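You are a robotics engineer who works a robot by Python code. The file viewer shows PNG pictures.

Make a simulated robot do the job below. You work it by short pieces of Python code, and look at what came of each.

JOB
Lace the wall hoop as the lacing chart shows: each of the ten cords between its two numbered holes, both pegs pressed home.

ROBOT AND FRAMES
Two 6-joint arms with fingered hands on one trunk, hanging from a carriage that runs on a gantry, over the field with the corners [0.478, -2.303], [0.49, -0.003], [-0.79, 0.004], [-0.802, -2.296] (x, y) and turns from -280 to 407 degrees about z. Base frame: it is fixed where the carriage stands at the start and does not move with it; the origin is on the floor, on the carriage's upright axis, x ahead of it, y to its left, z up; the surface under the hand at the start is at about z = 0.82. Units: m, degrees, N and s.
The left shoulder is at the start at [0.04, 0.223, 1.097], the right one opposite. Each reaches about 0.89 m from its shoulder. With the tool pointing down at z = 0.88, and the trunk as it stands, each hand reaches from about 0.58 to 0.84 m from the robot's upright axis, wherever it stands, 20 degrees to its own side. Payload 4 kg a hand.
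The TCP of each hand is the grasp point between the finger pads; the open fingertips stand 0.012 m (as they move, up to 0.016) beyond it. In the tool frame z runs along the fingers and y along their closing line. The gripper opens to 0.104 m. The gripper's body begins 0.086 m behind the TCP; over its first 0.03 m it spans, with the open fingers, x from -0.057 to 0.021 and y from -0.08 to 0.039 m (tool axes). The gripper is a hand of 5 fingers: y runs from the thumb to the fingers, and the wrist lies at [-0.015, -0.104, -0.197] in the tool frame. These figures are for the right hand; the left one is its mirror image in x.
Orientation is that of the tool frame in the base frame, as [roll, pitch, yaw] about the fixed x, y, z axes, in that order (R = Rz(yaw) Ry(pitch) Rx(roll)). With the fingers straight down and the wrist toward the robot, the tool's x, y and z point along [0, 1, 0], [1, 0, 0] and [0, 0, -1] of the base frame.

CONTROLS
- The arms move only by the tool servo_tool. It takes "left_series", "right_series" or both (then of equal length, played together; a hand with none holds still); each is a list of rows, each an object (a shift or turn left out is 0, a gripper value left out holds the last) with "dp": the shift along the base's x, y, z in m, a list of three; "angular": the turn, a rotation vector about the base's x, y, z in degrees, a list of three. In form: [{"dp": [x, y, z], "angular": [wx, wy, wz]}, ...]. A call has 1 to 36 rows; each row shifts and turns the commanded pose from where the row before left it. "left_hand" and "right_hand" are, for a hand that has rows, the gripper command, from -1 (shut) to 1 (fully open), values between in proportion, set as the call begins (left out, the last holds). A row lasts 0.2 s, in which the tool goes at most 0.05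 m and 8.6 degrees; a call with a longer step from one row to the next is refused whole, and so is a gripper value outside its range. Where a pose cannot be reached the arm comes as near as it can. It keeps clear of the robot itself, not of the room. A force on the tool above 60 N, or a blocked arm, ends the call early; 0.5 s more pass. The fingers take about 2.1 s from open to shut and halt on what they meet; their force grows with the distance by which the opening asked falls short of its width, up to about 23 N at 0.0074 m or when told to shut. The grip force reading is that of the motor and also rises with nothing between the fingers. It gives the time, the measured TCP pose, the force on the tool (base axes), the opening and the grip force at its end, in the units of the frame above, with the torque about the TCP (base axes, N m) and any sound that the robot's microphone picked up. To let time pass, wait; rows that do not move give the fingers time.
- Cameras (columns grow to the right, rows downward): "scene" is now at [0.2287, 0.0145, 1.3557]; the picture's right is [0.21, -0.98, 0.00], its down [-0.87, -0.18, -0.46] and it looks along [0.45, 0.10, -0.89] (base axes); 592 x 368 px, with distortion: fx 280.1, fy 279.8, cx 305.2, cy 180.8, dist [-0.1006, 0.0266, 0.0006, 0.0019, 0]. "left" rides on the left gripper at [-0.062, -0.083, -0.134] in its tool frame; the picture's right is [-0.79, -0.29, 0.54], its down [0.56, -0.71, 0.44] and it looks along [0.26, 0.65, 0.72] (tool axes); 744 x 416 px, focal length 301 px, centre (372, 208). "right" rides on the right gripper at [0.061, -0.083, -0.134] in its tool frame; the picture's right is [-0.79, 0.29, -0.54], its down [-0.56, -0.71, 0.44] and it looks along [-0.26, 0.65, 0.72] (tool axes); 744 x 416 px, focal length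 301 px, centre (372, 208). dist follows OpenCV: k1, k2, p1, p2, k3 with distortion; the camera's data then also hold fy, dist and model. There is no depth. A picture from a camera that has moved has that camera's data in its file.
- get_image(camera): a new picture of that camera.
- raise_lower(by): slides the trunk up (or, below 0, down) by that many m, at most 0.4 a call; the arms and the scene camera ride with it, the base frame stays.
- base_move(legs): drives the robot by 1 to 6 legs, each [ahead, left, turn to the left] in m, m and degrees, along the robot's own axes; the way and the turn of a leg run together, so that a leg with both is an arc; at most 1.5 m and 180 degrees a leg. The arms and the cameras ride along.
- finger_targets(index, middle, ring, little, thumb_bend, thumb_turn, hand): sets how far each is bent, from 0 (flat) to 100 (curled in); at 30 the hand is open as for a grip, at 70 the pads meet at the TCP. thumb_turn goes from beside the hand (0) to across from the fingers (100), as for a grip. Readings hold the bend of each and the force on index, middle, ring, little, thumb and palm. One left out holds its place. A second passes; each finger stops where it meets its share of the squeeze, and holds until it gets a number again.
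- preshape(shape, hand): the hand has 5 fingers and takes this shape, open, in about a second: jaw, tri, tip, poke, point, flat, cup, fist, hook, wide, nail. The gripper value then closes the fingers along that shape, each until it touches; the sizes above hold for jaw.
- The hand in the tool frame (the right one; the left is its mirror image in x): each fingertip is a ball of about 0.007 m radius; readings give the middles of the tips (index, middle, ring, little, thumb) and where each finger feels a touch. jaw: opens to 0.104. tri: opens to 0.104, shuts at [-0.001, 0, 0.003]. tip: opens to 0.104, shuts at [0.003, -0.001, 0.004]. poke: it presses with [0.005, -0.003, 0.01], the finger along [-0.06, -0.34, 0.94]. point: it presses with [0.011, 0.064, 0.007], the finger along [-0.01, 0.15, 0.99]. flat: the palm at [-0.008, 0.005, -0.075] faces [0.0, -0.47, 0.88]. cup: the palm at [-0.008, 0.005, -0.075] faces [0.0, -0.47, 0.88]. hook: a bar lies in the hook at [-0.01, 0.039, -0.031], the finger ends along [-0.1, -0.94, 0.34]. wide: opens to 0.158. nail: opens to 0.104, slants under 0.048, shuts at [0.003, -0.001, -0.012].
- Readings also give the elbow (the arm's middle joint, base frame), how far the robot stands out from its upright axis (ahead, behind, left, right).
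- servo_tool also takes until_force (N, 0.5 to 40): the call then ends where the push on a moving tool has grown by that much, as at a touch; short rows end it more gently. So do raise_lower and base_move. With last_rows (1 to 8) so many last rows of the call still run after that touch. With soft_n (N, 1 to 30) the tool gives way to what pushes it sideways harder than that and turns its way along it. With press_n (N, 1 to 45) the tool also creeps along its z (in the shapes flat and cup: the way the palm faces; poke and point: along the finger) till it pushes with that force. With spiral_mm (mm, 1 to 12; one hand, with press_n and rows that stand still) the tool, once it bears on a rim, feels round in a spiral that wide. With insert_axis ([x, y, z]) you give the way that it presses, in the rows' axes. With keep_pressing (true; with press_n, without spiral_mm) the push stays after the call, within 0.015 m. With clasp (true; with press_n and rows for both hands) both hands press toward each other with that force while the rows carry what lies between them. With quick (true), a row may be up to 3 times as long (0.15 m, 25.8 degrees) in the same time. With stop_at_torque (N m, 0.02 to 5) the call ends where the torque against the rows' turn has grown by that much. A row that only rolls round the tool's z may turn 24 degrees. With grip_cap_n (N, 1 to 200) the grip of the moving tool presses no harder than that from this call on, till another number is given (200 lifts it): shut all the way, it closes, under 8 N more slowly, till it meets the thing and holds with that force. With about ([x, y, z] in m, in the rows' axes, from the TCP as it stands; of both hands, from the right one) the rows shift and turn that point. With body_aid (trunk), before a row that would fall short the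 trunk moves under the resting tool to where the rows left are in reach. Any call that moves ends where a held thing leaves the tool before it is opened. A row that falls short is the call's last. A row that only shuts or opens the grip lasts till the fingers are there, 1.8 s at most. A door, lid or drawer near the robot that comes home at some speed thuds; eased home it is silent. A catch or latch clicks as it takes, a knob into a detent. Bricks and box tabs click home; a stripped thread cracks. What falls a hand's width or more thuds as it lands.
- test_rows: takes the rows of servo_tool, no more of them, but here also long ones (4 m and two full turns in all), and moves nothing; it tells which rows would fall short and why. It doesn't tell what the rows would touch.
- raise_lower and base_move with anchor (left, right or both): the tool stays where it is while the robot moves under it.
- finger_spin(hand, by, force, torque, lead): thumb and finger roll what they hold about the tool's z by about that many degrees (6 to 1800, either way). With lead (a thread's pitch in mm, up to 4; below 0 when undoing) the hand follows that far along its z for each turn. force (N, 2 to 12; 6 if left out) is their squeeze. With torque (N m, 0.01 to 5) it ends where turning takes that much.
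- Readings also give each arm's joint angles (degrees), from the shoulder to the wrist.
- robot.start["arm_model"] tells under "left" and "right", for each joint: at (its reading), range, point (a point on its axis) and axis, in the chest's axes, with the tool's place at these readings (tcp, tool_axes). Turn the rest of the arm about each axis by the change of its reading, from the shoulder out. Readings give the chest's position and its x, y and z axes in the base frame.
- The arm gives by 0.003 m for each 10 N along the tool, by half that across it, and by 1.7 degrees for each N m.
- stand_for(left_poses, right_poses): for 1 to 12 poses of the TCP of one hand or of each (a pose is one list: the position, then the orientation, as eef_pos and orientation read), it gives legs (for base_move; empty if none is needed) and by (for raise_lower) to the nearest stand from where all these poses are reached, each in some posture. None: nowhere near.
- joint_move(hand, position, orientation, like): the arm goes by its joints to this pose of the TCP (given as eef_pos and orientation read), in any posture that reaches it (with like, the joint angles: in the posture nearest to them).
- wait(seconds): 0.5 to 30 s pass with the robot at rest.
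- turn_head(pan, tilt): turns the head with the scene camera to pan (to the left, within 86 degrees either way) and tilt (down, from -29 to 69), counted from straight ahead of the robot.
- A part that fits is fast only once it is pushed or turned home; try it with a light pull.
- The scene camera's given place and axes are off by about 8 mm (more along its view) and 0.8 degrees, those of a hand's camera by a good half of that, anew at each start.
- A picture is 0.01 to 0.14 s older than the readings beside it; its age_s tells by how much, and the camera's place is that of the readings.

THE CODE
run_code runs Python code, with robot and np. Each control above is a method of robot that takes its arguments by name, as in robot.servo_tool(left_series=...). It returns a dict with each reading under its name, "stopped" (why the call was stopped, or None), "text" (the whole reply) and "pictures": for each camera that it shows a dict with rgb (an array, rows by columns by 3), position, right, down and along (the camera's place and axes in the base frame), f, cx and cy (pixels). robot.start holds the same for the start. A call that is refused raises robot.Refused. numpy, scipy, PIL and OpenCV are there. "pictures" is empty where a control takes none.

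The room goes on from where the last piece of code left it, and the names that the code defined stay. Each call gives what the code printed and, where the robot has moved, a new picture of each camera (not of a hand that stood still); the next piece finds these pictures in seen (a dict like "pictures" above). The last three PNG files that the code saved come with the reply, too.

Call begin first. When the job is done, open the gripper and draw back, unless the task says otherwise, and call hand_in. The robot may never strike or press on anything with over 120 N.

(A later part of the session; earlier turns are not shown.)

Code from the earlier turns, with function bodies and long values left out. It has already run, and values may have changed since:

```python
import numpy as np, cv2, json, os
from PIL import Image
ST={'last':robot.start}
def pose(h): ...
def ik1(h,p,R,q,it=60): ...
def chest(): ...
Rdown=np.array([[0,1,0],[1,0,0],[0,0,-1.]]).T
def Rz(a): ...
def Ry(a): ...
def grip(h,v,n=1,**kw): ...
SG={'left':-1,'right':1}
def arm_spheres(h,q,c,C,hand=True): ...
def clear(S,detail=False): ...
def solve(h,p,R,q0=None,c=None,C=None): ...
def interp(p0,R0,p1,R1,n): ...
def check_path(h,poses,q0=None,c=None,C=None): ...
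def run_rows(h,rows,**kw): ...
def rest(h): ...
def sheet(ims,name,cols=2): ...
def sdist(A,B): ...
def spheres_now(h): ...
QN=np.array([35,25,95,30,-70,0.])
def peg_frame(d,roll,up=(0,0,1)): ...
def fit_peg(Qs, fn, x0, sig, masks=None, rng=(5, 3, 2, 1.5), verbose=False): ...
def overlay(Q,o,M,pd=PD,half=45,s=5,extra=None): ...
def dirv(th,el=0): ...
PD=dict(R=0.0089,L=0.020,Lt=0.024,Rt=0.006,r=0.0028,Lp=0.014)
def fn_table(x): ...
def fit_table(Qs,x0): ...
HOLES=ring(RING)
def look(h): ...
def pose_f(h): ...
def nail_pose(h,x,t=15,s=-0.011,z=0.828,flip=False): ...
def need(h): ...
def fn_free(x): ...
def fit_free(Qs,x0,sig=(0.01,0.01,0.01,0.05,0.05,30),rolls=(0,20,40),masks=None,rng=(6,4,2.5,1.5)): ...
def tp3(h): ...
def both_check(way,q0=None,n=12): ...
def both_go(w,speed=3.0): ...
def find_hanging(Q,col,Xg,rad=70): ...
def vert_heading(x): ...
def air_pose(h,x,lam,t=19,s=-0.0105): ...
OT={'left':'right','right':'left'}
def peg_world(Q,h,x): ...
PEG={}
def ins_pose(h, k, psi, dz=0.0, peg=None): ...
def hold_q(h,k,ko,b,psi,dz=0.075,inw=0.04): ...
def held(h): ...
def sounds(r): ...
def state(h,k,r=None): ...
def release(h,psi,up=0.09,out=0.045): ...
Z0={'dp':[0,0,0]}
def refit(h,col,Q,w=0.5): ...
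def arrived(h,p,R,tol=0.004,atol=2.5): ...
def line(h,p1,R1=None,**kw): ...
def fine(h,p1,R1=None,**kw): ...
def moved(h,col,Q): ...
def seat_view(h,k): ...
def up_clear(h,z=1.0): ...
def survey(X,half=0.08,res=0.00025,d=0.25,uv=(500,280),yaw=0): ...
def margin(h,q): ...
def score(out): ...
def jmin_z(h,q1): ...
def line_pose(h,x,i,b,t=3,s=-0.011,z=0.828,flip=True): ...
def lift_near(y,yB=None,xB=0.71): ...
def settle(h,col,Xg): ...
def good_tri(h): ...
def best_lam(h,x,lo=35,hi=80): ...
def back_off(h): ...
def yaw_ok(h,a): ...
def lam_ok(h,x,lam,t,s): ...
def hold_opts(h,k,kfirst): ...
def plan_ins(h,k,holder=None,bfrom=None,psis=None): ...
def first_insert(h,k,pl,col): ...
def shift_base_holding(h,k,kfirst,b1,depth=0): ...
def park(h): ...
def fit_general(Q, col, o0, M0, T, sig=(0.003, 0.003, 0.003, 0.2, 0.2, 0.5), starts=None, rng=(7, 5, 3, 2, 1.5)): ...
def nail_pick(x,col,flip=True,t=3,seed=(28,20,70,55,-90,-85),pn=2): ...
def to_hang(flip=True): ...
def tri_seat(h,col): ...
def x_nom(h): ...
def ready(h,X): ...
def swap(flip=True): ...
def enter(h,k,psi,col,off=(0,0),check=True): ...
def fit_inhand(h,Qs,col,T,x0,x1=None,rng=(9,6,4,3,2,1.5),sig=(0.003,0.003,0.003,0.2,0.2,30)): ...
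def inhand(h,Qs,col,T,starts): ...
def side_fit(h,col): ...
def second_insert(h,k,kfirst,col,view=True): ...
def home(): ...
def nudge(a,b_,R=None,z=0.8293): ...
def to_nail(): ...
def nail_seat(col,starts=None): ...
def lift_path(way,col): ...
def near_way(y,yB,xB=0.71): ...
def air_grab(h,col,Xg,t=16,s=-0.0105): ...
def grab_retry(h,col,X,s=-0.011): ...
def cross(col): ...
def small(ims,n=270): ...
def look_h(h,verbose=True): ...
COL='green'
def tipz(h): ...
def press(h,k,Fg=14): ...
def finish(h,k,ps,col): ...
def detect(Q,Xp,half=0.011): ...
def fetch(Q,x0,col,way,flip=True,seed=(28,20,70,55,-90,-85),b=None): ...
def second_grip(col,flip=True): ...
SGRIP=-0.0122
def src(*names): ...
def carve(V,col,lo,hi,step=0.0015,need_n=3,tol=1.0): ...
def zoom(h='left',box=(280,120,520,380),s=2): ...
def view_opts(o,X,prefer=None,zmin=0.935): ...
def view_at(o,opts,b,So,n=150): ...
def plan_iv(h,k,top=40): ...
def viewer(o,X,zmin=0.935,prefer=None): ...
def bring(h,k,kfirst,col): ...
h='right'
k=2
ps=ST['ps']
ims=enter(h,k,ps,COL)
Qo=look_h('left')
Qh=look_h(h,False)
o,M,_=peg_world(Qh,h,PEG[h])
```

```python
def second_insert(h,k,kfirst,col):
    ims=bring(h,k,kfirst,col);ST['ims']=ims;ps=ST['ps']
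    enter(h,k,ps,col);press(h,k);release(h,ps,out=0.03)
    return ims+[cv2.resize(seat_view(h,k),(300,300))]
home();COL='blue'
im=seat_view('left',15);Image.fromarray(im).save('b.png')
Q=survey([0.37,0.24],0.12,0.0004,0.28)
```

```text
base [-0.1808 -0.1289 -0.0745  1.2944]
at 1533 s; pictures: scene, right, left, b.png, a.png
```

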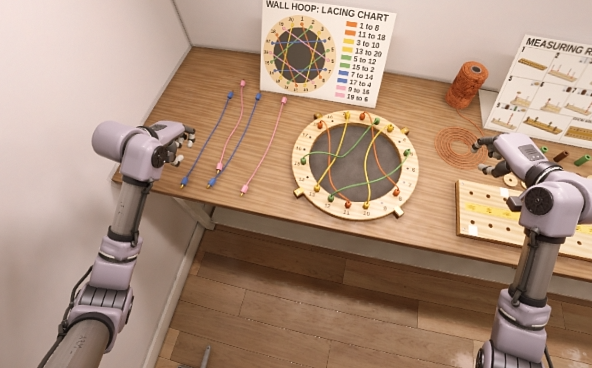

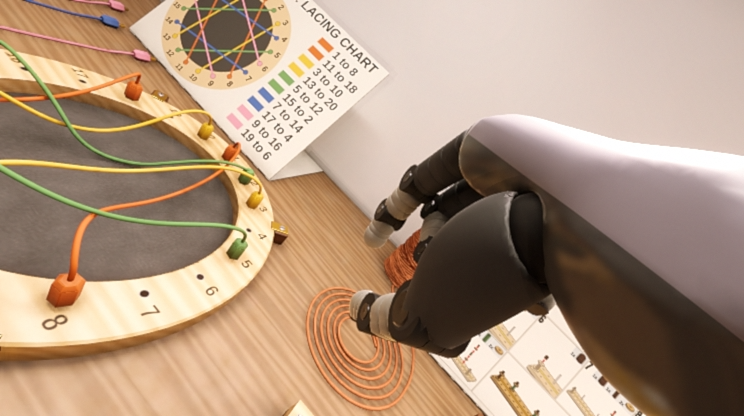

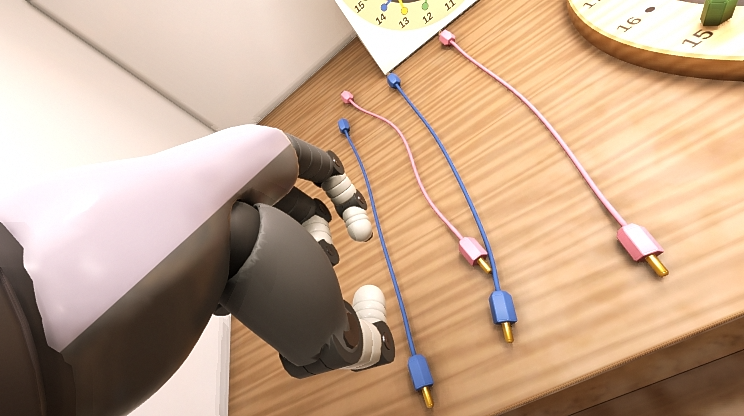

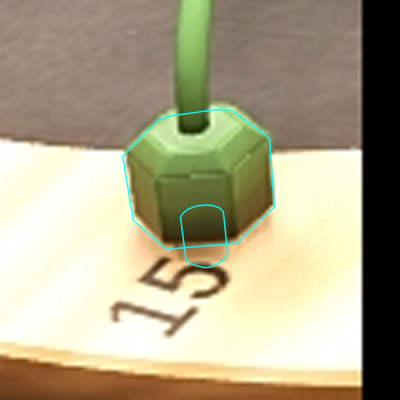

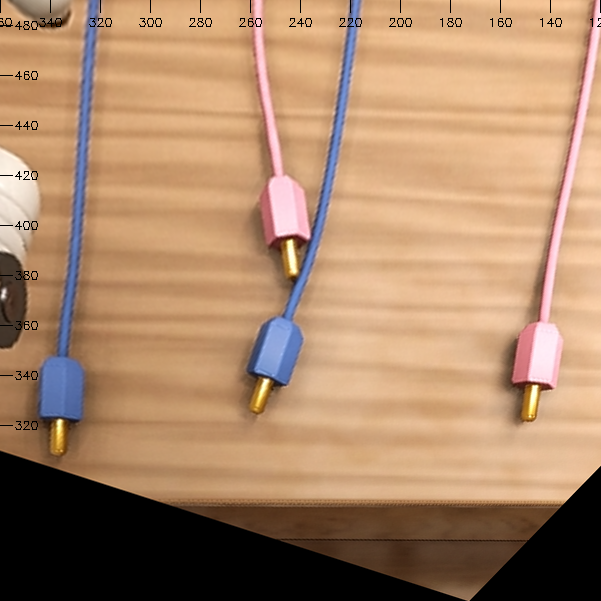

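```python
x=fit_table([Q],[0.323,0.336,177]);p,R=nail_pose('left',x,t=3,flip=True)
for b in((-0.18,-0.13),(-0.1,-0.04),(-0.14,-0.04),(-0.1,-0.13),(-0.06,-0.04),(-0.14,-0.13)):
    b=np.r_[b,0,1.295];c=np.array([b[0],b[1],b[3]]);o_=[]
    for pp,RR in [(p,R),(p+[0,0,0.05],R)]+[(np.array(a),Rz(yw)@Ry(pt)@Rdown) for a,yw,pt in near_way(0.33,0.31)]:
        q,e=ik1('left',pp-c,RR,np.array([28,20,70,55,-90,-85.]),it=40);o_.append((round(e,3),round(margin('left',q)),round(clear(arm_spheres('left',q,c,np.eye(3))),3)))
    print(b,np.array(o_).tolist())
```

```text
peg [  0.3227   0.3363 176.3281] 80 0.24 0.96
[-0.18  -0.13   0.     1.295] [[0.0, 19.0, 0.021], [0.0, 13.0, 0.059], [0.0, 30.0, 0.062], [0.0, 43.0, 0.05], [0.0, 45.0, 0.05], [0.0, 48.0, 0.067]]
[-0.1   -0.04   0.     1.295] [[0.0, 24.0, 0.021], [0.0, 23.0, 0.058], [0.0, 37.0, 0.062], [0.0, 42.0, 0.048], [0.0, 45.0, 0.047], [0.0, 40.0, 0.064]]
[-0.14  -0.04   0.     1.295] [[0.0, 20.0, 0.021], [0.0, 18.0, 0.058], [0.0, 36.0, 0.062], [0.0, 51.0, 0.048], [0.0, 55.0, 0.047], [0.0, 50.0, 0.065]]
[-0.1   -0.13   0.     1.295] [[0.0, 22.0, 0.021], [0.0, 21.0, 0.058], [0.0, 44.0, 0.062], [0.0, 55.0, 0.049], [0.0, 55.0, 0.048], [0.0, 56.0, 0.065]]
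[-0.06  -0.04   0.     1.295] [[0.0, 29.0, 0.021], [0.0, 30.0, 0.058], [0.0, 29.0, 0.024], [0.0, 33.0, 0.024], [0.0, 37.0, 0.034], [0.0, 32.0, 0.033]]
[-0.14  -0.13   0.     1.295] [[0.0, 18.0, 0.021], [0.0, 15.0, 0.058], [0.0, 35.0, 0.062], [0.0, 48.0, 0.05], [0.0, 50.0, 0.049], [0.0, 53.0, 0.066]]
at 1533 s; pictures: none, as the robot has not moved
```

```python
Q=survey([0.335,0.32],0.06,0.00025,0.25)
x=fit_table([Q],[0.323,0.336,177]);Image.fromarray(overlay(Q,*fn_table(x),half=45,s=5)).save('b.png')
ims=fetch(Q,list(x),COL,near_way(0.33,0.31,xB=0.70),flip=True,seed=(28,20,70,55,-90,-85))
```

```text
peg [  0.3225   0.3364 176.8948] 84 0.2 0.93
peg [  0.3225   0.3364 176.8647] 84 0.2 0.92
STOPPED stopped in row 10 (left hand): the force on the tool changed by as much as was asked; the commanded pose now lies on the row's line, as far along as the tool got
down [0.6 0.1 0.2] ['left_touch: [-, -, -, -, [-0.0059, -0.0179, -0.0047]]']
['left_touch: [[-0.0061, 0.0062, -0.0121], -, -, -, [-0.0012, -0.0109, -0.0133]]']
seat: s -11.0 off -0.0 roll 59 score 60 w 0.0138
seat: s -10.5 off 1.4 roll 0 score 74 w 0.0138
seat: s -11.0 off 0.4 roll 59 score 70 w 0.0138
seat: s -11.2 off 0.9 roll 41 score 66 w 0.0116
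seat: s -11.2 off 1.4 roll 41 score 65 w 0.0107
seen [ 0.488  -0.1749  0.9622 -0.0579  0.0259  4.8925] 0.13 -42 -72 -48.0 1
near err [-0.8  0.9 -0.9] 0.1
tri seat: s -11.4 off 1.6 roll 29 tilt [-17.   3.] score 42 gap 26.9
at 1590 s; pictures: scene, right, left, b.png, a.png
```

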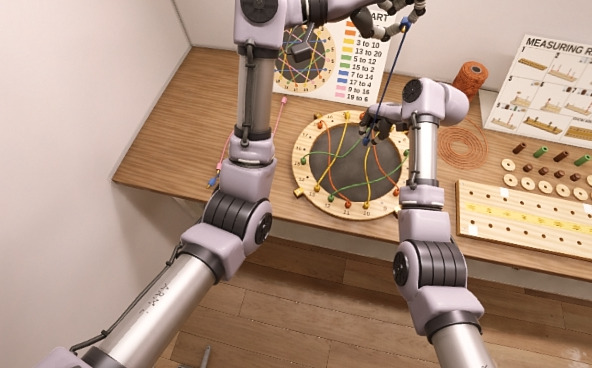

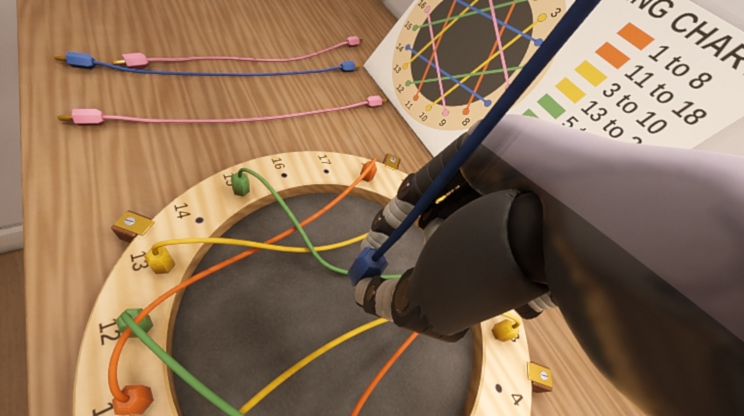

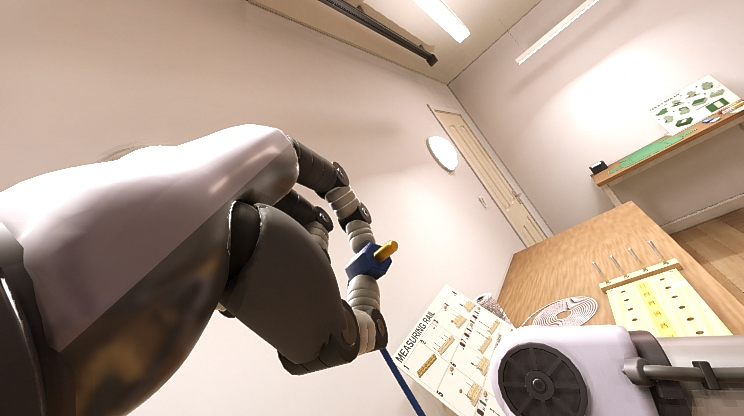

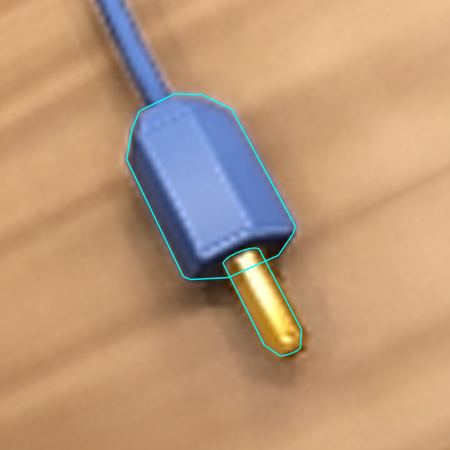

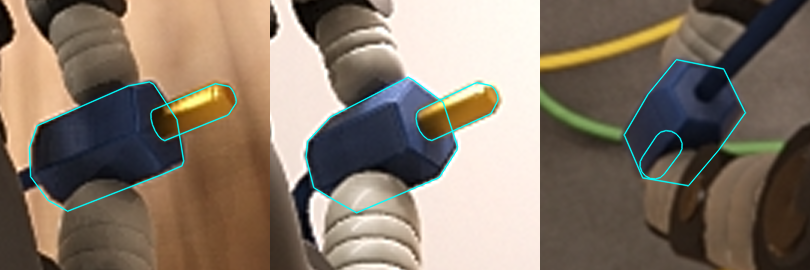

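```python
second_grip(COL);pl=plan_ins('left',14,holder=7);print(pl)
```

```text
seen [ 0.4663 -0.1109  0.9634  0.022  -0.1273  3.3589] 0.14 33 60 42.0 1
far [ 0.4663 -0.1108  0.9636  0.0278 -0.134   2.8564] 0.18 0.99 lam 42.0 (42.0, 0.8803042569877277)

Traceback (most recent call last):
  File "code117", line 14, in second_grip
    ims=grab_retry('left',col,XL,s=SGRIP)[1:]+cross(col);small(ims)
        ~~~~~~~~~~^^^^^^^^^^^^^^^^^^^^^^^
  File "code108", line 5, in grab_retry
    ims=air_grab(h,col,X,t=15,s=s);upd(robot.wait(seconds=0.7))
  File "code107", line 31, in air_grab
    with contextlib.redirect_stdout(buf): x,ims,info,e=air_approach(h,col,Xg,t,s,lam=lam)
                                                       ~~~~~~~~~~~~^^^^^^^^^^^^^^^^^^^^^^
  File "code54", line 9, in air_approach
    if info['med']>0.15 or info['inl']<0.85: sheet(ims,'a.png',1);raise Exception('poor fit')
                                                                  ^^^^^^^^^^^^^^^^^^^^^^^^^^^
Exception: poor fit
at 1611 s; pictures: scene, right, left, a.png
```

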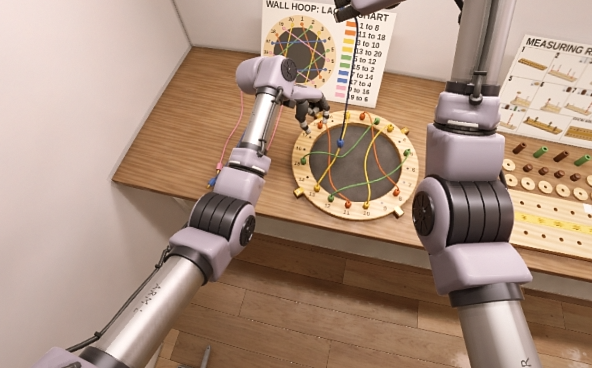

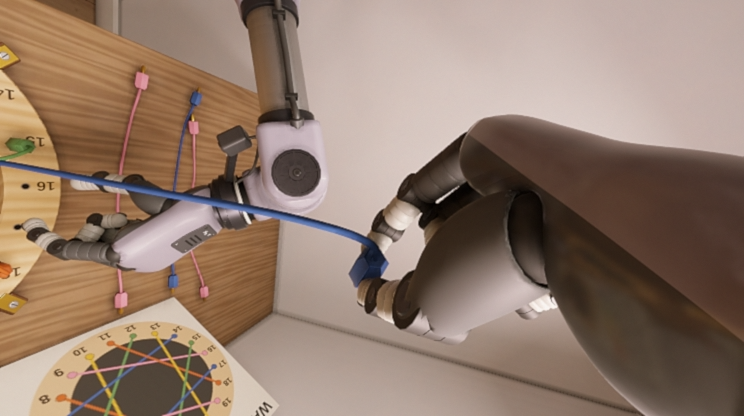

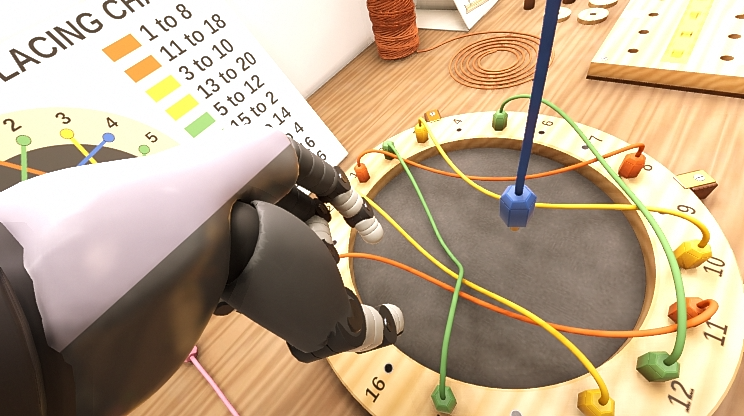

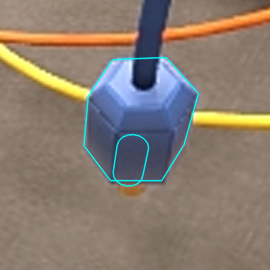

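```python
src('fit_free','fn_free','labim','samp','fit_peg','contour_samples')
Q=look('left');Image.fromarray(cv2.resize(Q['rgb'][165:250,475:560],(680,680),interpolation=cv2.INTER_NEAREST)).save('a.png')
```

```text
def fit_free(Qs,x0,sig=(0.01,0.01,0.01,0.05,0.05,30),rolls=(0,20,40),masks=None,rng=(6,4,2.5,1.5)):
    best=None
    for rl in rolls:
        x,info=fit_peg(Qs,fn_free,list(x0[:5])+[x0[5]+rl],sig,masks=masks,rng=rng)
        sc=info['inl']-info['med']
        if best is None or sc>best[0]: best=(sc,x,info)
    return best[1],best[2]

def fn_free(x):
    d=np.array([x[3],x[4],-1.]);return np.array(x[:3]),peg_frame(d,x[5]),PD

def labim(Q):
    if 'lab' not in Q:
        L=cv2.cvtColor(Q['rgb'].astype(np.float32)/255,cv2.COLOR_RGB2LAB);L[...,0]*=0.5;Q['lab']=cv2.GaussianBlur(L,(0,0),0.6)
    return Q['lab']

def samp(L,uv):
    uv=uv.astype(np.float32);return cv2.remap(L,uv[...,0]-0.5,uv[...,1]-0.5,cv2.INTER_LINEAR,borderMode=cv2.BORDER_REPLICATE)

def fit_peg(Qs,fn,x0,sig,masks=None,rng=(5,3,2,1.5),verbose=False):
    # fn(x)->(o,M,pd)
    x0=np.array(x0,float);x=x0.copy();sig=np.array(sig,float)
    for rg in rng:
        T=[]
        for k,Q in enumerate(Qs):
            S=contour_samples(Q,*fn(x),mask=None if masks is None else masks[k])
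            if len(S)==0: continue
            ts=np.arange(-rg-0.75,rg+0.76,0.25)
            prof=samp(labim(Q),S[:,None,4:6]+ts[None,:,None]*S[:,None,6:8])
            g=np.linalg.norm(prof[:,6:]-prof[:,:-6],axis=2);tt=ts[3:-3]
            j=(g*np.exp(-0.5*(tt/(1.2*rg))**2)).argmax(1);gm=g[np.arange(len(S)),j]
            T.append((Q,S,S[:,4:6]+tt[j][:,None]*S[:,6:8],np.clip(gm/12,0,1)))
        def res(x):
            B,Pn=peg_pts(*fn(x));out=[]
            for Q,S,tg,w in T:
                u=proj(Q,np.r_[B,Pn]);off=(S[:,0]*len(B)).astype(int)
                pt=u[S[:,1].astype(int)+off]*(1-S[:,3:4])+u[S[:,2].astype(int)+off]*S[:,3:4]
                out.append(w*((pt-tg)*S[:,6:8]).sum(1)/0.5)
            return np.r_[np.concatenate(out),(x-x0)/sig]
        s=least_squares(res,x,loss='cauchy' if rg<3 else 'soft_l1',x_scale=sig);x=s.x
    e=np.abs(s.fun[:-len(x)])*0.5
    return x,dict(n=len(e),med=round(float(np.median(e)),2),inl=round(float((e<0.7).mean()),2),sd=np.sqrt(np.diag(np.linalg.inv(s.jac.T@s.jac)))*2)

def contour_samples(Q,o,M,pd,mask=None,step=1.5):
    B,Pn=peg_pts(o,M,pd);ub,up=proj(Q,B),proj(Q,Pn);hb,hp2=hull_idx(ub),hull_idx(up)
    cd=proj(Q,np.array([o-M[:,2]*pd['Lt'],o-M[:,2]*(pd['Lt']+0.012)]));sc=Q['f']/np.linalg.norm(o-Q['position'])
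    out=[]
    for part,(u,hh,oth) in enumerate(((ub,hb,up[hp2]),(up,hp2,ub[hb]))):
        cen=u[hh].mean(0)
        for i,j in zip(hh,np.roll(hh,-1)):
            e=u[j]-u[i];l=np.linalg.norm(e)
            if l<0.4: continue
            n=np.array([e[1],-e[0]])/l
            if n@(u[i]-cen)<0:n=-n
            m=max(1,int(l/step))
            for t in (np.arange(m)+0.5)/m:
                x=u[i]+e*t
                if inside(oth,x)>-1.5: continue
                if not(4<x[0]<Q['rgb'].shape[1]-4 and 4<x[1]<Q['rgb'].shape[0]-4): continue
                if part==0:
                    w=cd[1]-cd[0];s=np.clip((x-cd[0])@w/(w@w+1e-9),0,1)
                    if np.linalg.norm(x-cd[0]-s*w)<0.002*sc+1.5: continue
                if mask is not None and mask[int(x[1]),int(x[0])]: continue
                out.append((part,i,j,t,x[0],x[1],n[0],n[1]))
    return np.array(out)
at 1611 s; pictures: a.png
```

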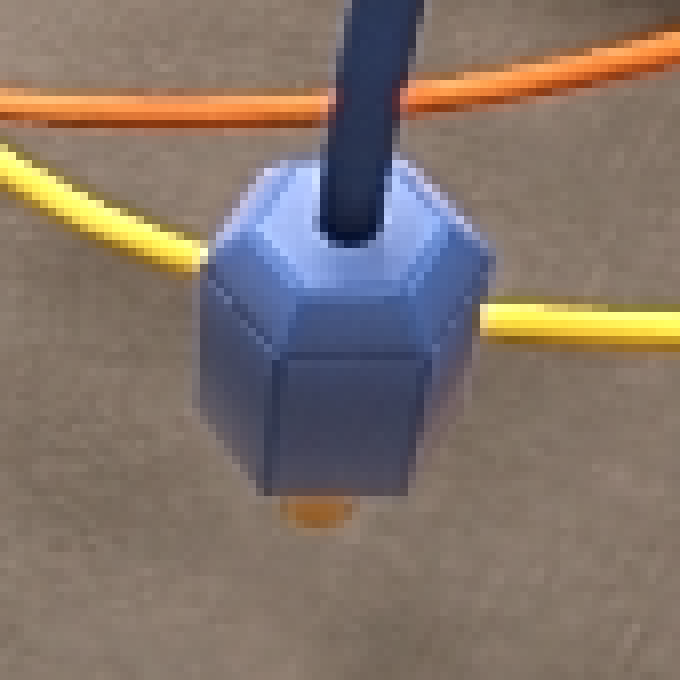

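```python
_fit_free=fit_free
def fit_free(Qs,x0,sig=(0.01,0.01,0.01,0.012,0.012,30),rolls=(0,20,40),masks=None,rng=(6,4,2.5,1.5)):
    x0=list(x0);x0[3]=x0[4]=0.0;sig=list(sig);sig[3]=sig[4]=0.012
    return _fit_free(Qs,x0,sig,rolls,masks,rng)
x,info=find_hanging(Q,COL,np.array([0.466,-0.105,0.975]));print(x,info)
sheet([overlay(Q,*fn_free(x),half=40,s=7)],'a.png',1)
```

```text
[ 0.4664 -0.1113  0.9628  0.0226 -0.1266  4.1046] {'n': 70, 'med': 0.18, 'inl': 1.0, 'sd': array([0.0005, 0.0014, 0.002 , 0.0192, 0.0275, 2.5331])}
at 1611 s; pictures: a.png
```

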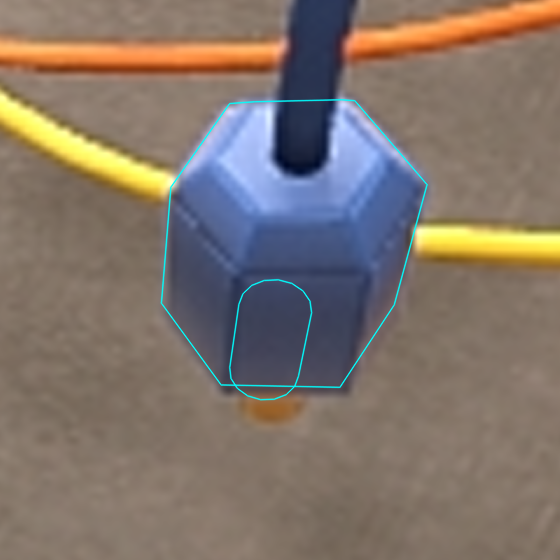

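```python
LW=[1.0]
def labim(Q):
    if Q.get('labw')!=LW[0]:
        L=cv2.cvtColor(Q['rgb'].astype(np.float32)/255,cv2.COLOR_RGB2LAB);L[...,0]*=LW[0];Q['lab']=cv2.GaussianBlur(L,(0,0),0.6);Q['labw']=LW[0]
    return Q['lab']
def fit_free(Qs,x0,sig=(0.01,0.01,0.01,0.05,0.05,30),rolls=(0,20,40),masks=None,rng=(6,4,2.5,1.5)):
    best=None;fn=lambda v:fn_free([v[0],v[1],v[2],0,0,v[3]])
    for rl in rolls:
        v,info=fit_peg(Qs,fn,list(x0[:3])+[x0[5]+rl],list(sig[:3])+[sig[5]],masks=masks,rng=rng);sc=info['inl']-info['med']
        if best is None or sc>best[0]: best=(sc,np.array([v[0],v[1],v[2],0,0,v[3]]),info)
    return best[1],best[2]
ims=[]
for w in(0.5,1.0,2.0):
    LW[0]=w;x,info=find_hanging(Q,COL,np.array([0.466,-0.105,0.975]));print(w,x,info);ims.append(overlay(Q,*fn_free(x),half=30,s=7))
sheet(ims,'a.png',3)
```

```text
0.5 [ 0.467  -0.1129  0.9586  0.      0.      4.3439] {'n': 76, 'med': 0.22, 'inl': 0.96, 'sd': array([0.0003, 0.0012, 0.0015, 2.8917])}
1.0 [ 0.4669 -0.1129  0.9587  0.      0.      5.8367] {'n': 77, 'med': 0.2, 'inl': 0.9, 'sd': array([0.0003, 0.0011, 0.0015, 3.016 ])}
2.0 [ 0.4669 -0.1129  0.9586  0.      0.      6.544 ] {'n': 76, 'med': 0.24, 'inl': 0.82, 'sd': array([0.0004, 0.0013, 0.0018, 3.6326])}
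at 1611 s; pictures: a.png
```

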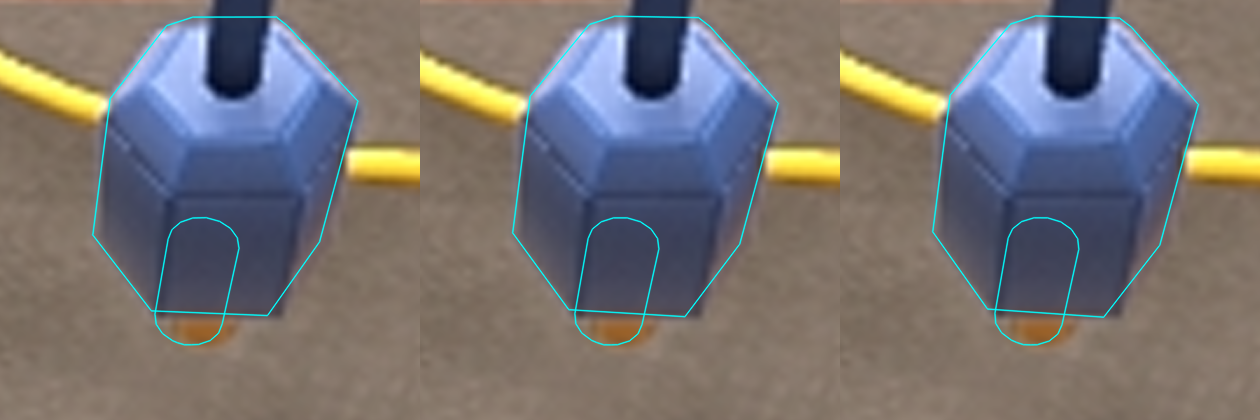

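```python
LW[0]=0.7
def fit_free(Qs,x0,sig=(0.01,0.01,0.01,0.05,0.05,30),rolls=(0,20,40),masks=None,rng=(6,4,2.5,1.5)):
    best=None;X_=lambda v:np.array([v[0],v[1],v[2],0.04*np.tanh(v[3]),0.04*np.tanh(v[4]),v[5]])
    for rl in rolls:
        v,info=fit_peg(Qs,lambda v:fn_free(X_(v)),list(x0[:3])+[0,0,x0[5]+rl],list(sig[:3])+[0.7,0.7,sig[5]],masks=masks,rng=rng);sc=info['inl']-info['med']
        if best is None or sc>best[0]: best=(sc,X_(v),info)
    return best[1],best[2]
def air_approach(h,col,Xg,t=19,s=-0.0105,lam=None):
    Q=look(h);Qs=[Q];x,info=find_hanging(Q,col,np.array(Xg));ims=[overlay(Q,*fn_free(x),half=45,s=3)]
    print('far',x,info['med'],info['inl'],'lam',lam)
    if info['med']>0.3 or info['inl']<0.8: sheet(ims,'a.png',1);raise Exception('poor fit')
    p,R=air_pose(h,x,lam,t,s)
    ck=check_path(h,[(p,R)]);assert ck['margin']>1.2 and ck['err']<1e-3,ck
    fine(h,p+dirv(lam)*0.03,R,step=0.015,pad=4);Q=look(h);Qs.append(Q)
    x1,info=fit_free([Q],x,rolls=(0,20,40));print('mid',x1,info['med'],info['inl'])
    x,info=fit_free(Qs,x1,rolls=(0,));print('joint',x,info['med'],info['inl']);ims.append(overlay(Q,*fn_free(x),half=45,s=3))
    if info['med']>0.4 or info['inl']<0.72: sheet(ims,'a.png',2);raise Exception('poor fit')
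    p,R=air_pose(h,x,lam,t,s)
    for k in range(3):
        fine(h,p,R,step=0.008,pad=3);Q=look(h)
        xj,info=fit_free(Qs+[Q],x,rolls=(0,),sig=(0.003,0.003,0.003,0.03,0.03,20));x1,info=fit_free([Q],xj,rolls=(0,),sig=(0.003,0.003,0.003,0.03,0.03,20))
        v=x1[:3]-Q['position'];v/=np.linalg.norm(v);dd=(xj[:3]-x1[:3])@v;x=x1.copy();x[:3]+=v*dd*0.7
        p,_=air_pose(h,x,lam,t,s);e=p-Q['tp'];print('near',x,info['med'],info['inl'],'depth diff',round(dd*1000,1),'err',e*1000)
        if np.abs(e).max()<0.0012: break
    ims.append(overlay(Q,*fn_free(x),half=45,s=3));info['med']=(info['med'],round(dd*1000,1));return x,ims,info,e
ims=grab_retry('left',COL,np.array([0.467,-0.113,0.97]),s=SGRIP);sheet(ims,'a.png',2);tp3('left')
```

```text
seen [ 0.4664 -0.1121  0.9603 -0.0189 -0.034   4.8998] 0.12 33 54 39.0 0
near err [ 0.2 -0.6 -0.8] (0.16, np.float64(-2.8))
tri seat: s -10.7 off 1.0 roll 33 tilt [19.  3.] score 44 gap 25.4
left w 0.0089 ff [8.1, 0.0, 8.2] gf 7.3 tips [[-7.0, 12.3, 4.3], [9.9, -1.1, -58.8], [1.7, -11.5, 2.8]] ['left_touch: [[-0.0049, 0.0081, 0.0039], -, -, -, [-0.0007, -0.0072, 0.0027]]']
at 1620 s; pictures: scene, left, a.png
```

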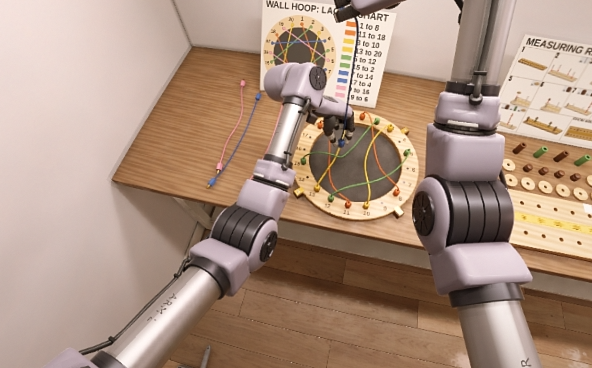

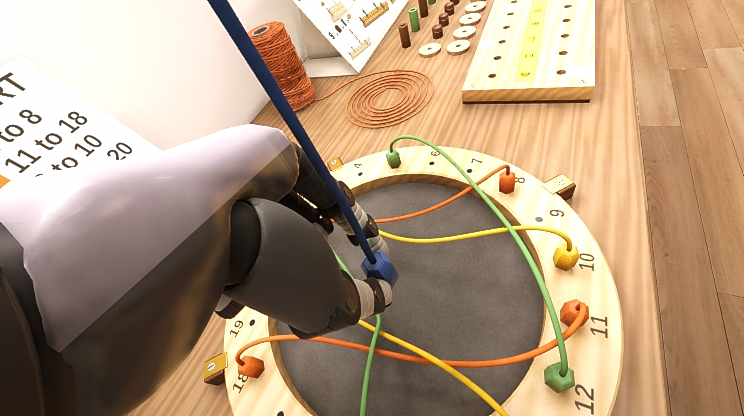

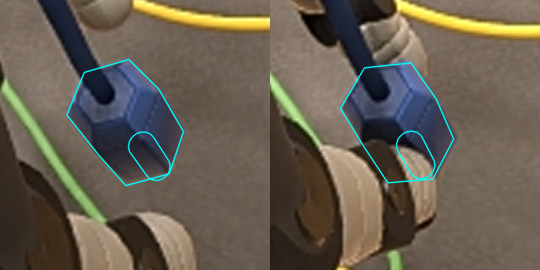

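```python
ims=cross(COL);sheet(ims,'a.png',4);pl=plan_ins('left',14,holder=7);print(pl,tipz('left'),tipz('right'))
```

```text
left tilt [15.8  1.4] roll 48 off [-0.2 -0.1 -0.4] score [45.7 98.7] tip [ 2.6  1.  28.1] touch [-0.6  0.3]
right tilt [-14.6   1.9] roll 10 off [-0.5 -0.7  0.4] score [ 30.7 113.3] tip [-1.6 -0.4 27.8] touch [0.3 0.6]
((np.float64(-0.22126162025551804), np.float64(-0.1526591561073449), 0, 1.295), -45, array([ 42.3062,  -5.6213,  72.7616,  28.8575, -81.2724, -43.0301]), 14, 12, array([ 0.4569, -0.2672,  0.9586])) 0.02810910649878992 0.027816285644623212
at 1633 s; pictures: scene, right, left, a.png
```

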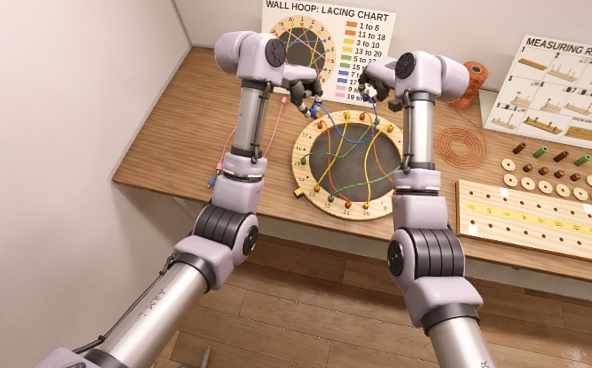

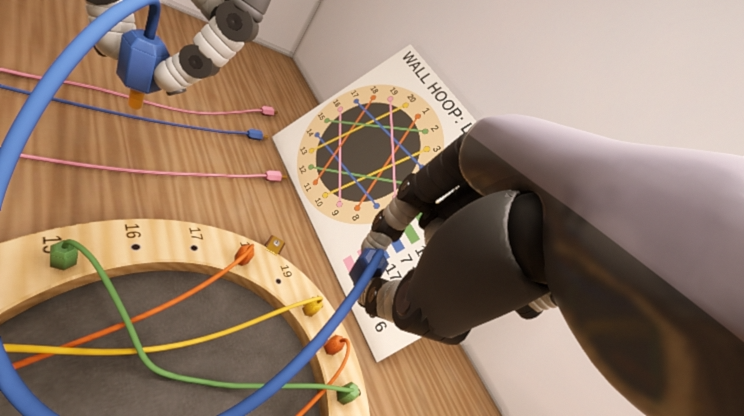

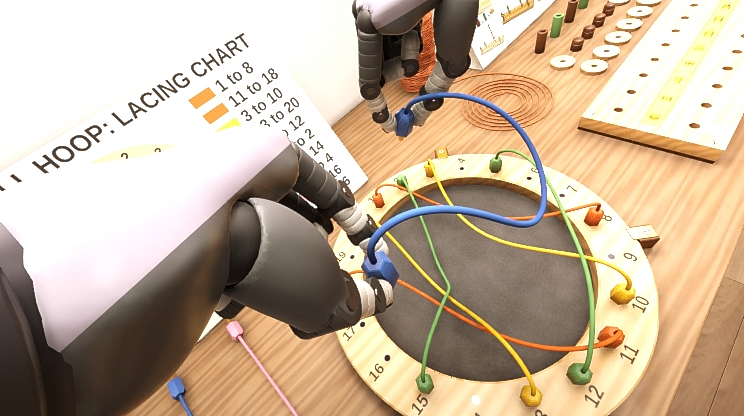

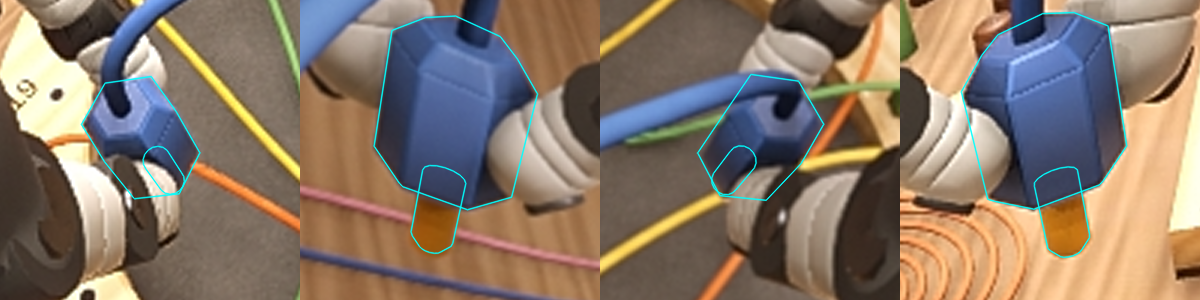

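```python
ims=first_insert('left',14,pl,COL)[1:]; ims+=bring('right',7,14,COL); small(ims)
```

```text
base [-0.2198 -0.1531  0.0286  1.2941]
pnp [4, 6, 9] [-0.  -0.3  0.1] rms 0.07
own-view tip change [-0.2 -0.7  0.2] [37.6]
align [[0.0, -0.2, 3.7]]
tip [ 0.2  0.3 -3.3] F [0.1, -0.2, 1.0] mean [0.09, -0.1, 0.7] ff [7.3, 0.0, 7.1] []
tip [ 0.4 -0.9 -8.6] F [0.3, -1.6, 3.3] mean [0.12, -1.12, 3.38] ff [9.1, 0.0, 7.4] []
push [7.1, 9.8, 11.7, 12.2, 12.9, 12.9, 13.9, 15.0, 16.6, 17.8] None tip [  2.8  -1.4 -16.1]
Traceback (most recent call last):
  File "code160", line 1, in <module>
    ims=first_insert('left',14,pl,COL)[1:]; ims+=bring('right',7,14,COL); small(ims)
        ~~~~~~~~~~~~^^^^^^^^^^^^^^^^^^
  File "code88", line 6, in first_insert
    ims=enter(h,k,ps,col);press(h,k);release(h,ps,out=0.025);need(o)
                          ~~~~~^^^^^
Exception: no snap
at 1653 s; pictures: scene, right, left
```

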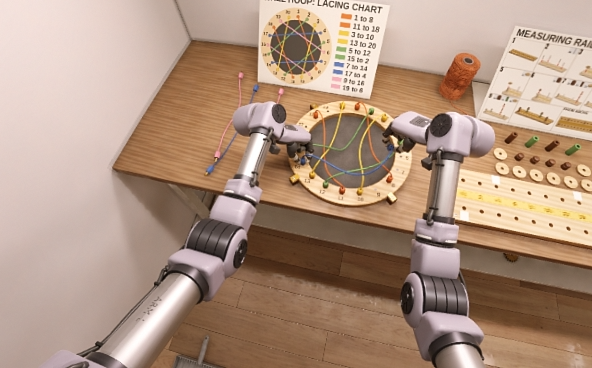

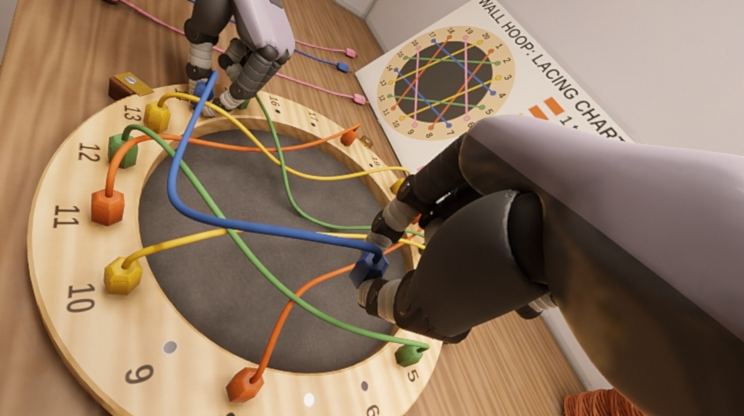

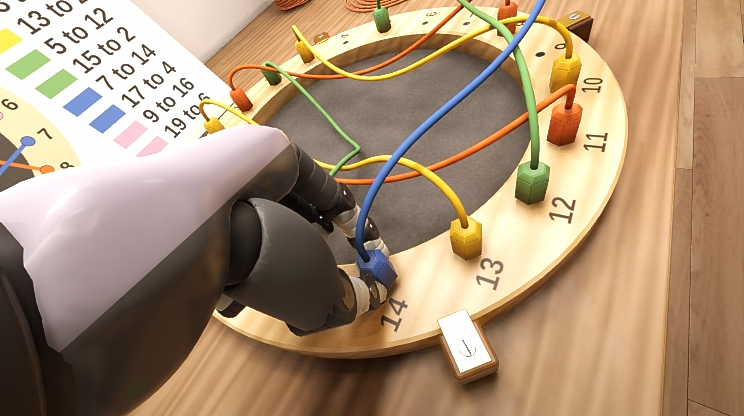

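```python
h='left';k=14;ps=pl[1];tp3(h);print(ST['last'][h+'_contact_force'],pose(h)[0],(pose(h)[0]+np.array(ST['last'][h+'_fingertips'])[[0,4]]@pose(h)[1].T))
for it in range(6):
    r=run_rows(h,[{'dp':[0,0,0.0012]}]+[Z0]*3);print(r[h+'_mean force'],r.get('heard'))
    if r[h+'_mean force'][2]<2: break
tp3(h);Qr=look_h('right');Ql=look_h('left')
sheet([overlay(Ql,HOLES[13],peg_frame([0,0,-1],0),half=50,s=5),overlay(Qr,HOLES[13],peg_frame([0,0,-1],0),half=36,s=7)[:500,:500]],'a.png',2)
```

```text
left w 0.0066 ff [15.0, 0.0, 15.1] gf 13.7 tips [[-6.1, 10.0, 4.3], [10.7, -2.8, -58.8], [3.7, -8.8, 2.1]] ['left_touch: [[-0.0047, 0.0063, 0.0045], -, -, -, [0.0026, -0.008, 0.0018]]']
[-3.5, -0.8, 18.1] [ 0.4252 -0.0302  0.8546] [[ 0.4273 -0.0422  0.8519]
 [ 0.4211 -0.0218  0.8517]]
[-2.16, -0.74, 15.66] None
[-0.98, -1.09, 12.95] None
[0.58, -0.48, 10.87] None
[0.9, -1.11, 8.88] None
[1.53, -0.95, 7.19] None
[1.94, -1.17, 5.2] None
left w 0.0063 ff [14.1, 0.0, 12.5] gf 13.4 tips [[-6.1, 10.0, 4.3], [10.7, -2.8, -58.8], [3.8, -8.8, 1.7]] ['left_touch: [[-0.0041, 0.0061, 0.0048], -, -, -, [0.0023, -0.0073, 0.0018]]']
pnp [6, 7, 9, 16, 17, 19] [-0.5  0.6  0.4] rms 0.03
pnp [4, 6, 7, 9] [-0.4  0.4 -0.3] rms 0.06
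at 1658 s; pictures: scene, a.png
```

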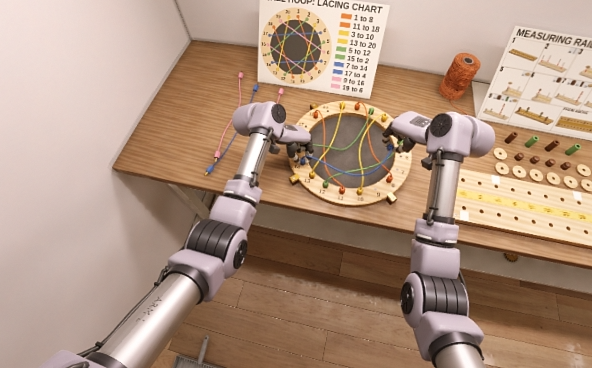

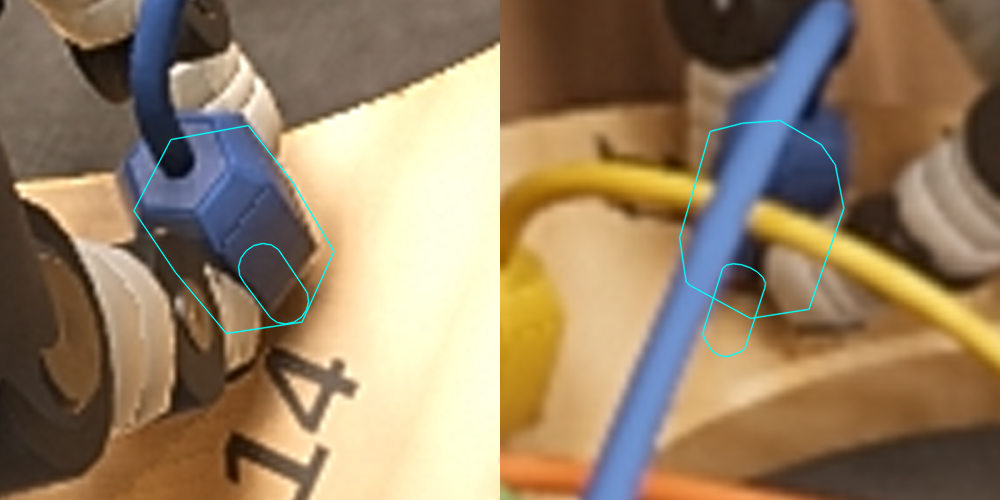

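```python
for it in range(4):
    r=run_rows(h,[{'dp':[0.0002,-0.0001,0.0012]}]+[Z0]*3);print(r[h+'_mean force'],r.get('heard'))
    if r[h+'_mean force'][2]<2: break
grip(h,-0.55,4);tp3(h);print(ST['last'][h+'_contact_force'],pose_f(h)[0])
Qr=look_h('right');Ql=look_h('left')
def fit_standing(Qs,k,z0=0.004):
    best=None;fn=lambda v:(HOLES[k-1]+[v[2],v[3],v[0]],peg_frame([0,0,-1.],v[1]),dict(PD,Lp=0.001))
    for rl in(0,15,30,45):
        for z in(0,z0,2*z0):
            v,info=fit_peg(Qs,fn,[z,rl,0,0],[0.005,30,0.0005,0.0005],rng=(4,2.5,1.5));sc=info['inl']-info['med']
            if best is None or sc>best[0]: best=(sc,v,info)
    return best[1],best[2],fn
v,info,fn=fit_standing([Ql],14);print(v,info)
sheet([overlay(Ql,*fn(v),half=50,s=5),overlay(Qr,*fn(v),half=36,s=7)[:500,:500]],'a.png',2)
```

```text
[1.99, -0.75, 3.67] None
[1.91, -1.93, 1.77] None
left w 0.025 ff [0.1, 0.1, 0.0] gf 0.0 tips [[-7.1, 17.8, 3.9], [10.4, -3.8, -47.1], [-1.4, -20.0, 3.3]] []
[-0.8, -0.4, 0.6] [ 0.4215 -0.0294  0.8551]
pnp [6, 7, 9, 16, 17, 19] [0.2 0.6 0.8] rms 0.09
pnp [4, 6, 7, 9] [-0.4 -0.1  0.3] rms 0.06
[0.0046 9.8622 0.0005 0.0006] {'n': 73, 'med': 0.16, 'inl': 0.95, 'sd': array([0.0014, 1.9175, 0.0007, 0.0004])}
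at 1662 s; pictures: scene, left, a.png
```

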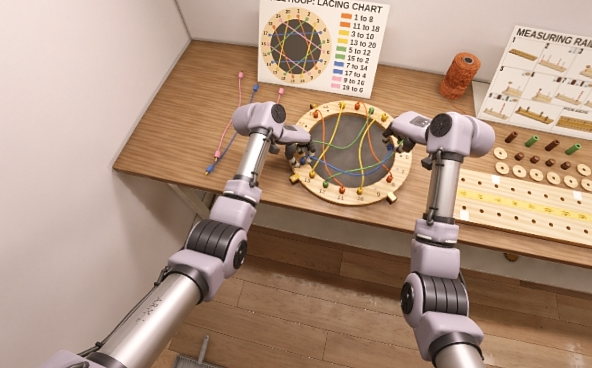

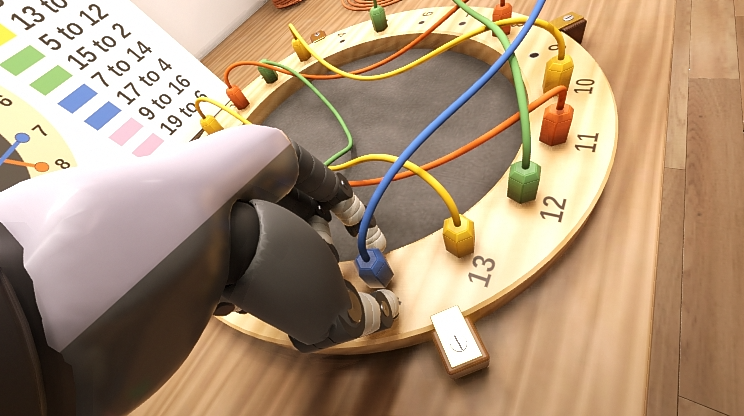

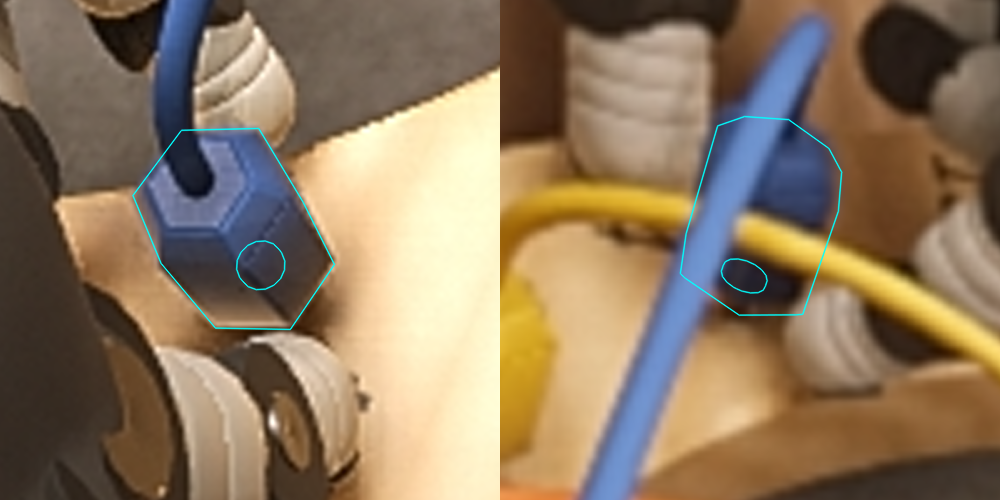

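```python
def repress(h,k,v,lam0,Fg=22,s=-0.015):
    x=np.r_[HOLES[k-1][:2],HOLES[k-1][2]+v[0],0,0,v[1]]
    err=lambda l:(l+SG[h]*104+30-vert_heading(x)+30)%60-30
    LL=[l for l in np.arange(lam0-30,lam0+31,2) if (lambda q,e:e<1e-3 and margin(h,q)>2)(*solve(h,*air_pose(h,x,l,15,s)))]
    lam=min(LL,key=lambda l:abs(err(l))+0.1*abs(l-lam0));print('lam',lam,err(lam))
    p,R=air_pose(h,x,lam,15,s);fine(h,p,R,step=0.002,astep=2,pad=2);look_h(h);fine(h,p,R,step=0.002,pad=2)
    grip(h,-1,8,grip_cap_n=8);tp3(h);need(h);r=grip(h,-1,3,grip_cap_n=Fg);r=run_rows(h,[Z0]*3);tp3(h);log=[]
    for it in range(14):
        F=np.array(r[h+'_mean force']);lat=np.clip(F[:2]*0.0001,-0.0003,0.0003)*(np.abs(F[:2])>2)
        r=run_rows(h,[{'dp':[lat[0],lat[1],-0.0013]}]+[Z0]*3);log.append(np.round(r[h+'_mean force'],1).tolist())
        if 'snap' in str(r.get('heard')): break
        zt=(pose(h)[0]+np.array(r[h+'_fingertips'])[[0,4]]@pose(h)[1].T)[:,2].min()
        if r[h+'_mean force'][2]>24 or not held(h) or zt<0.8505: break
    print(log,r.get('heard'));tp3(h);return r
r=repress('left',14,v,45)
Ql=look_h('left');sheet([overlay(Ql,HOLES[13],peg_frame([0,0,-1],v[1]),half=50,s=5)],'a.png',1)
```

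```text
lam 35 0.8621506211079861
pnp [4, 6, 7, 9] [-0.3  0.2  0.1] rms 0.1
left w 0.0122 ff [7.0, 0.0, 7.5] gf 8.2 tips [[-6.0, 9.9, 4.1], [10.2, -1.9, -57.8], [1.3, -14.7, 3.3]] ['left_touch: [[-0.005, 0.0061, 0.0032], -, -, -, [-0.0008, -0.0081, 0.0025]]']
left w 0.0081 ff [20.6, 0.0, 20.9] gf 21.7 tips [[-5.8, 8.9, 3.7], [10.4, -2.5, -59.5], [1.4, -13.5, 1.6]] ['left_touch: [[-0.0048, 0.0058, 0.0044], -, -, -, [0.0011, -0.0094, 0.003]]']
[[-1.0, -0.0, 2.5], [-0.2, 0.4, 3.6], [-1.0, 0.4, 5.9], [-2.0, -0.1, 7.0], [-2.3, 0.5, 8.7], [-3.0, 0.4, 10.7], [-0.7, -1.0, 6.2]] snap
left w 0.009 ff [23.5, 0.1, 22.9] gf 22.4 tips [[-5.6, 9.9, 3.7], [10.4, -2.5, -59.5], [0.2, -12.1, 3.2]] ['left_touch: [[-0.0054, 0.0057, 0.0038], -, -, -, [-0.0004, -0.0089, 0.003]]', 'heard: snap']
pnp [4, 6, 7, 9] [-0.3 -0.2  0.4] rms 0.08
at 1675 s; pictures: scene, left, a.png
```

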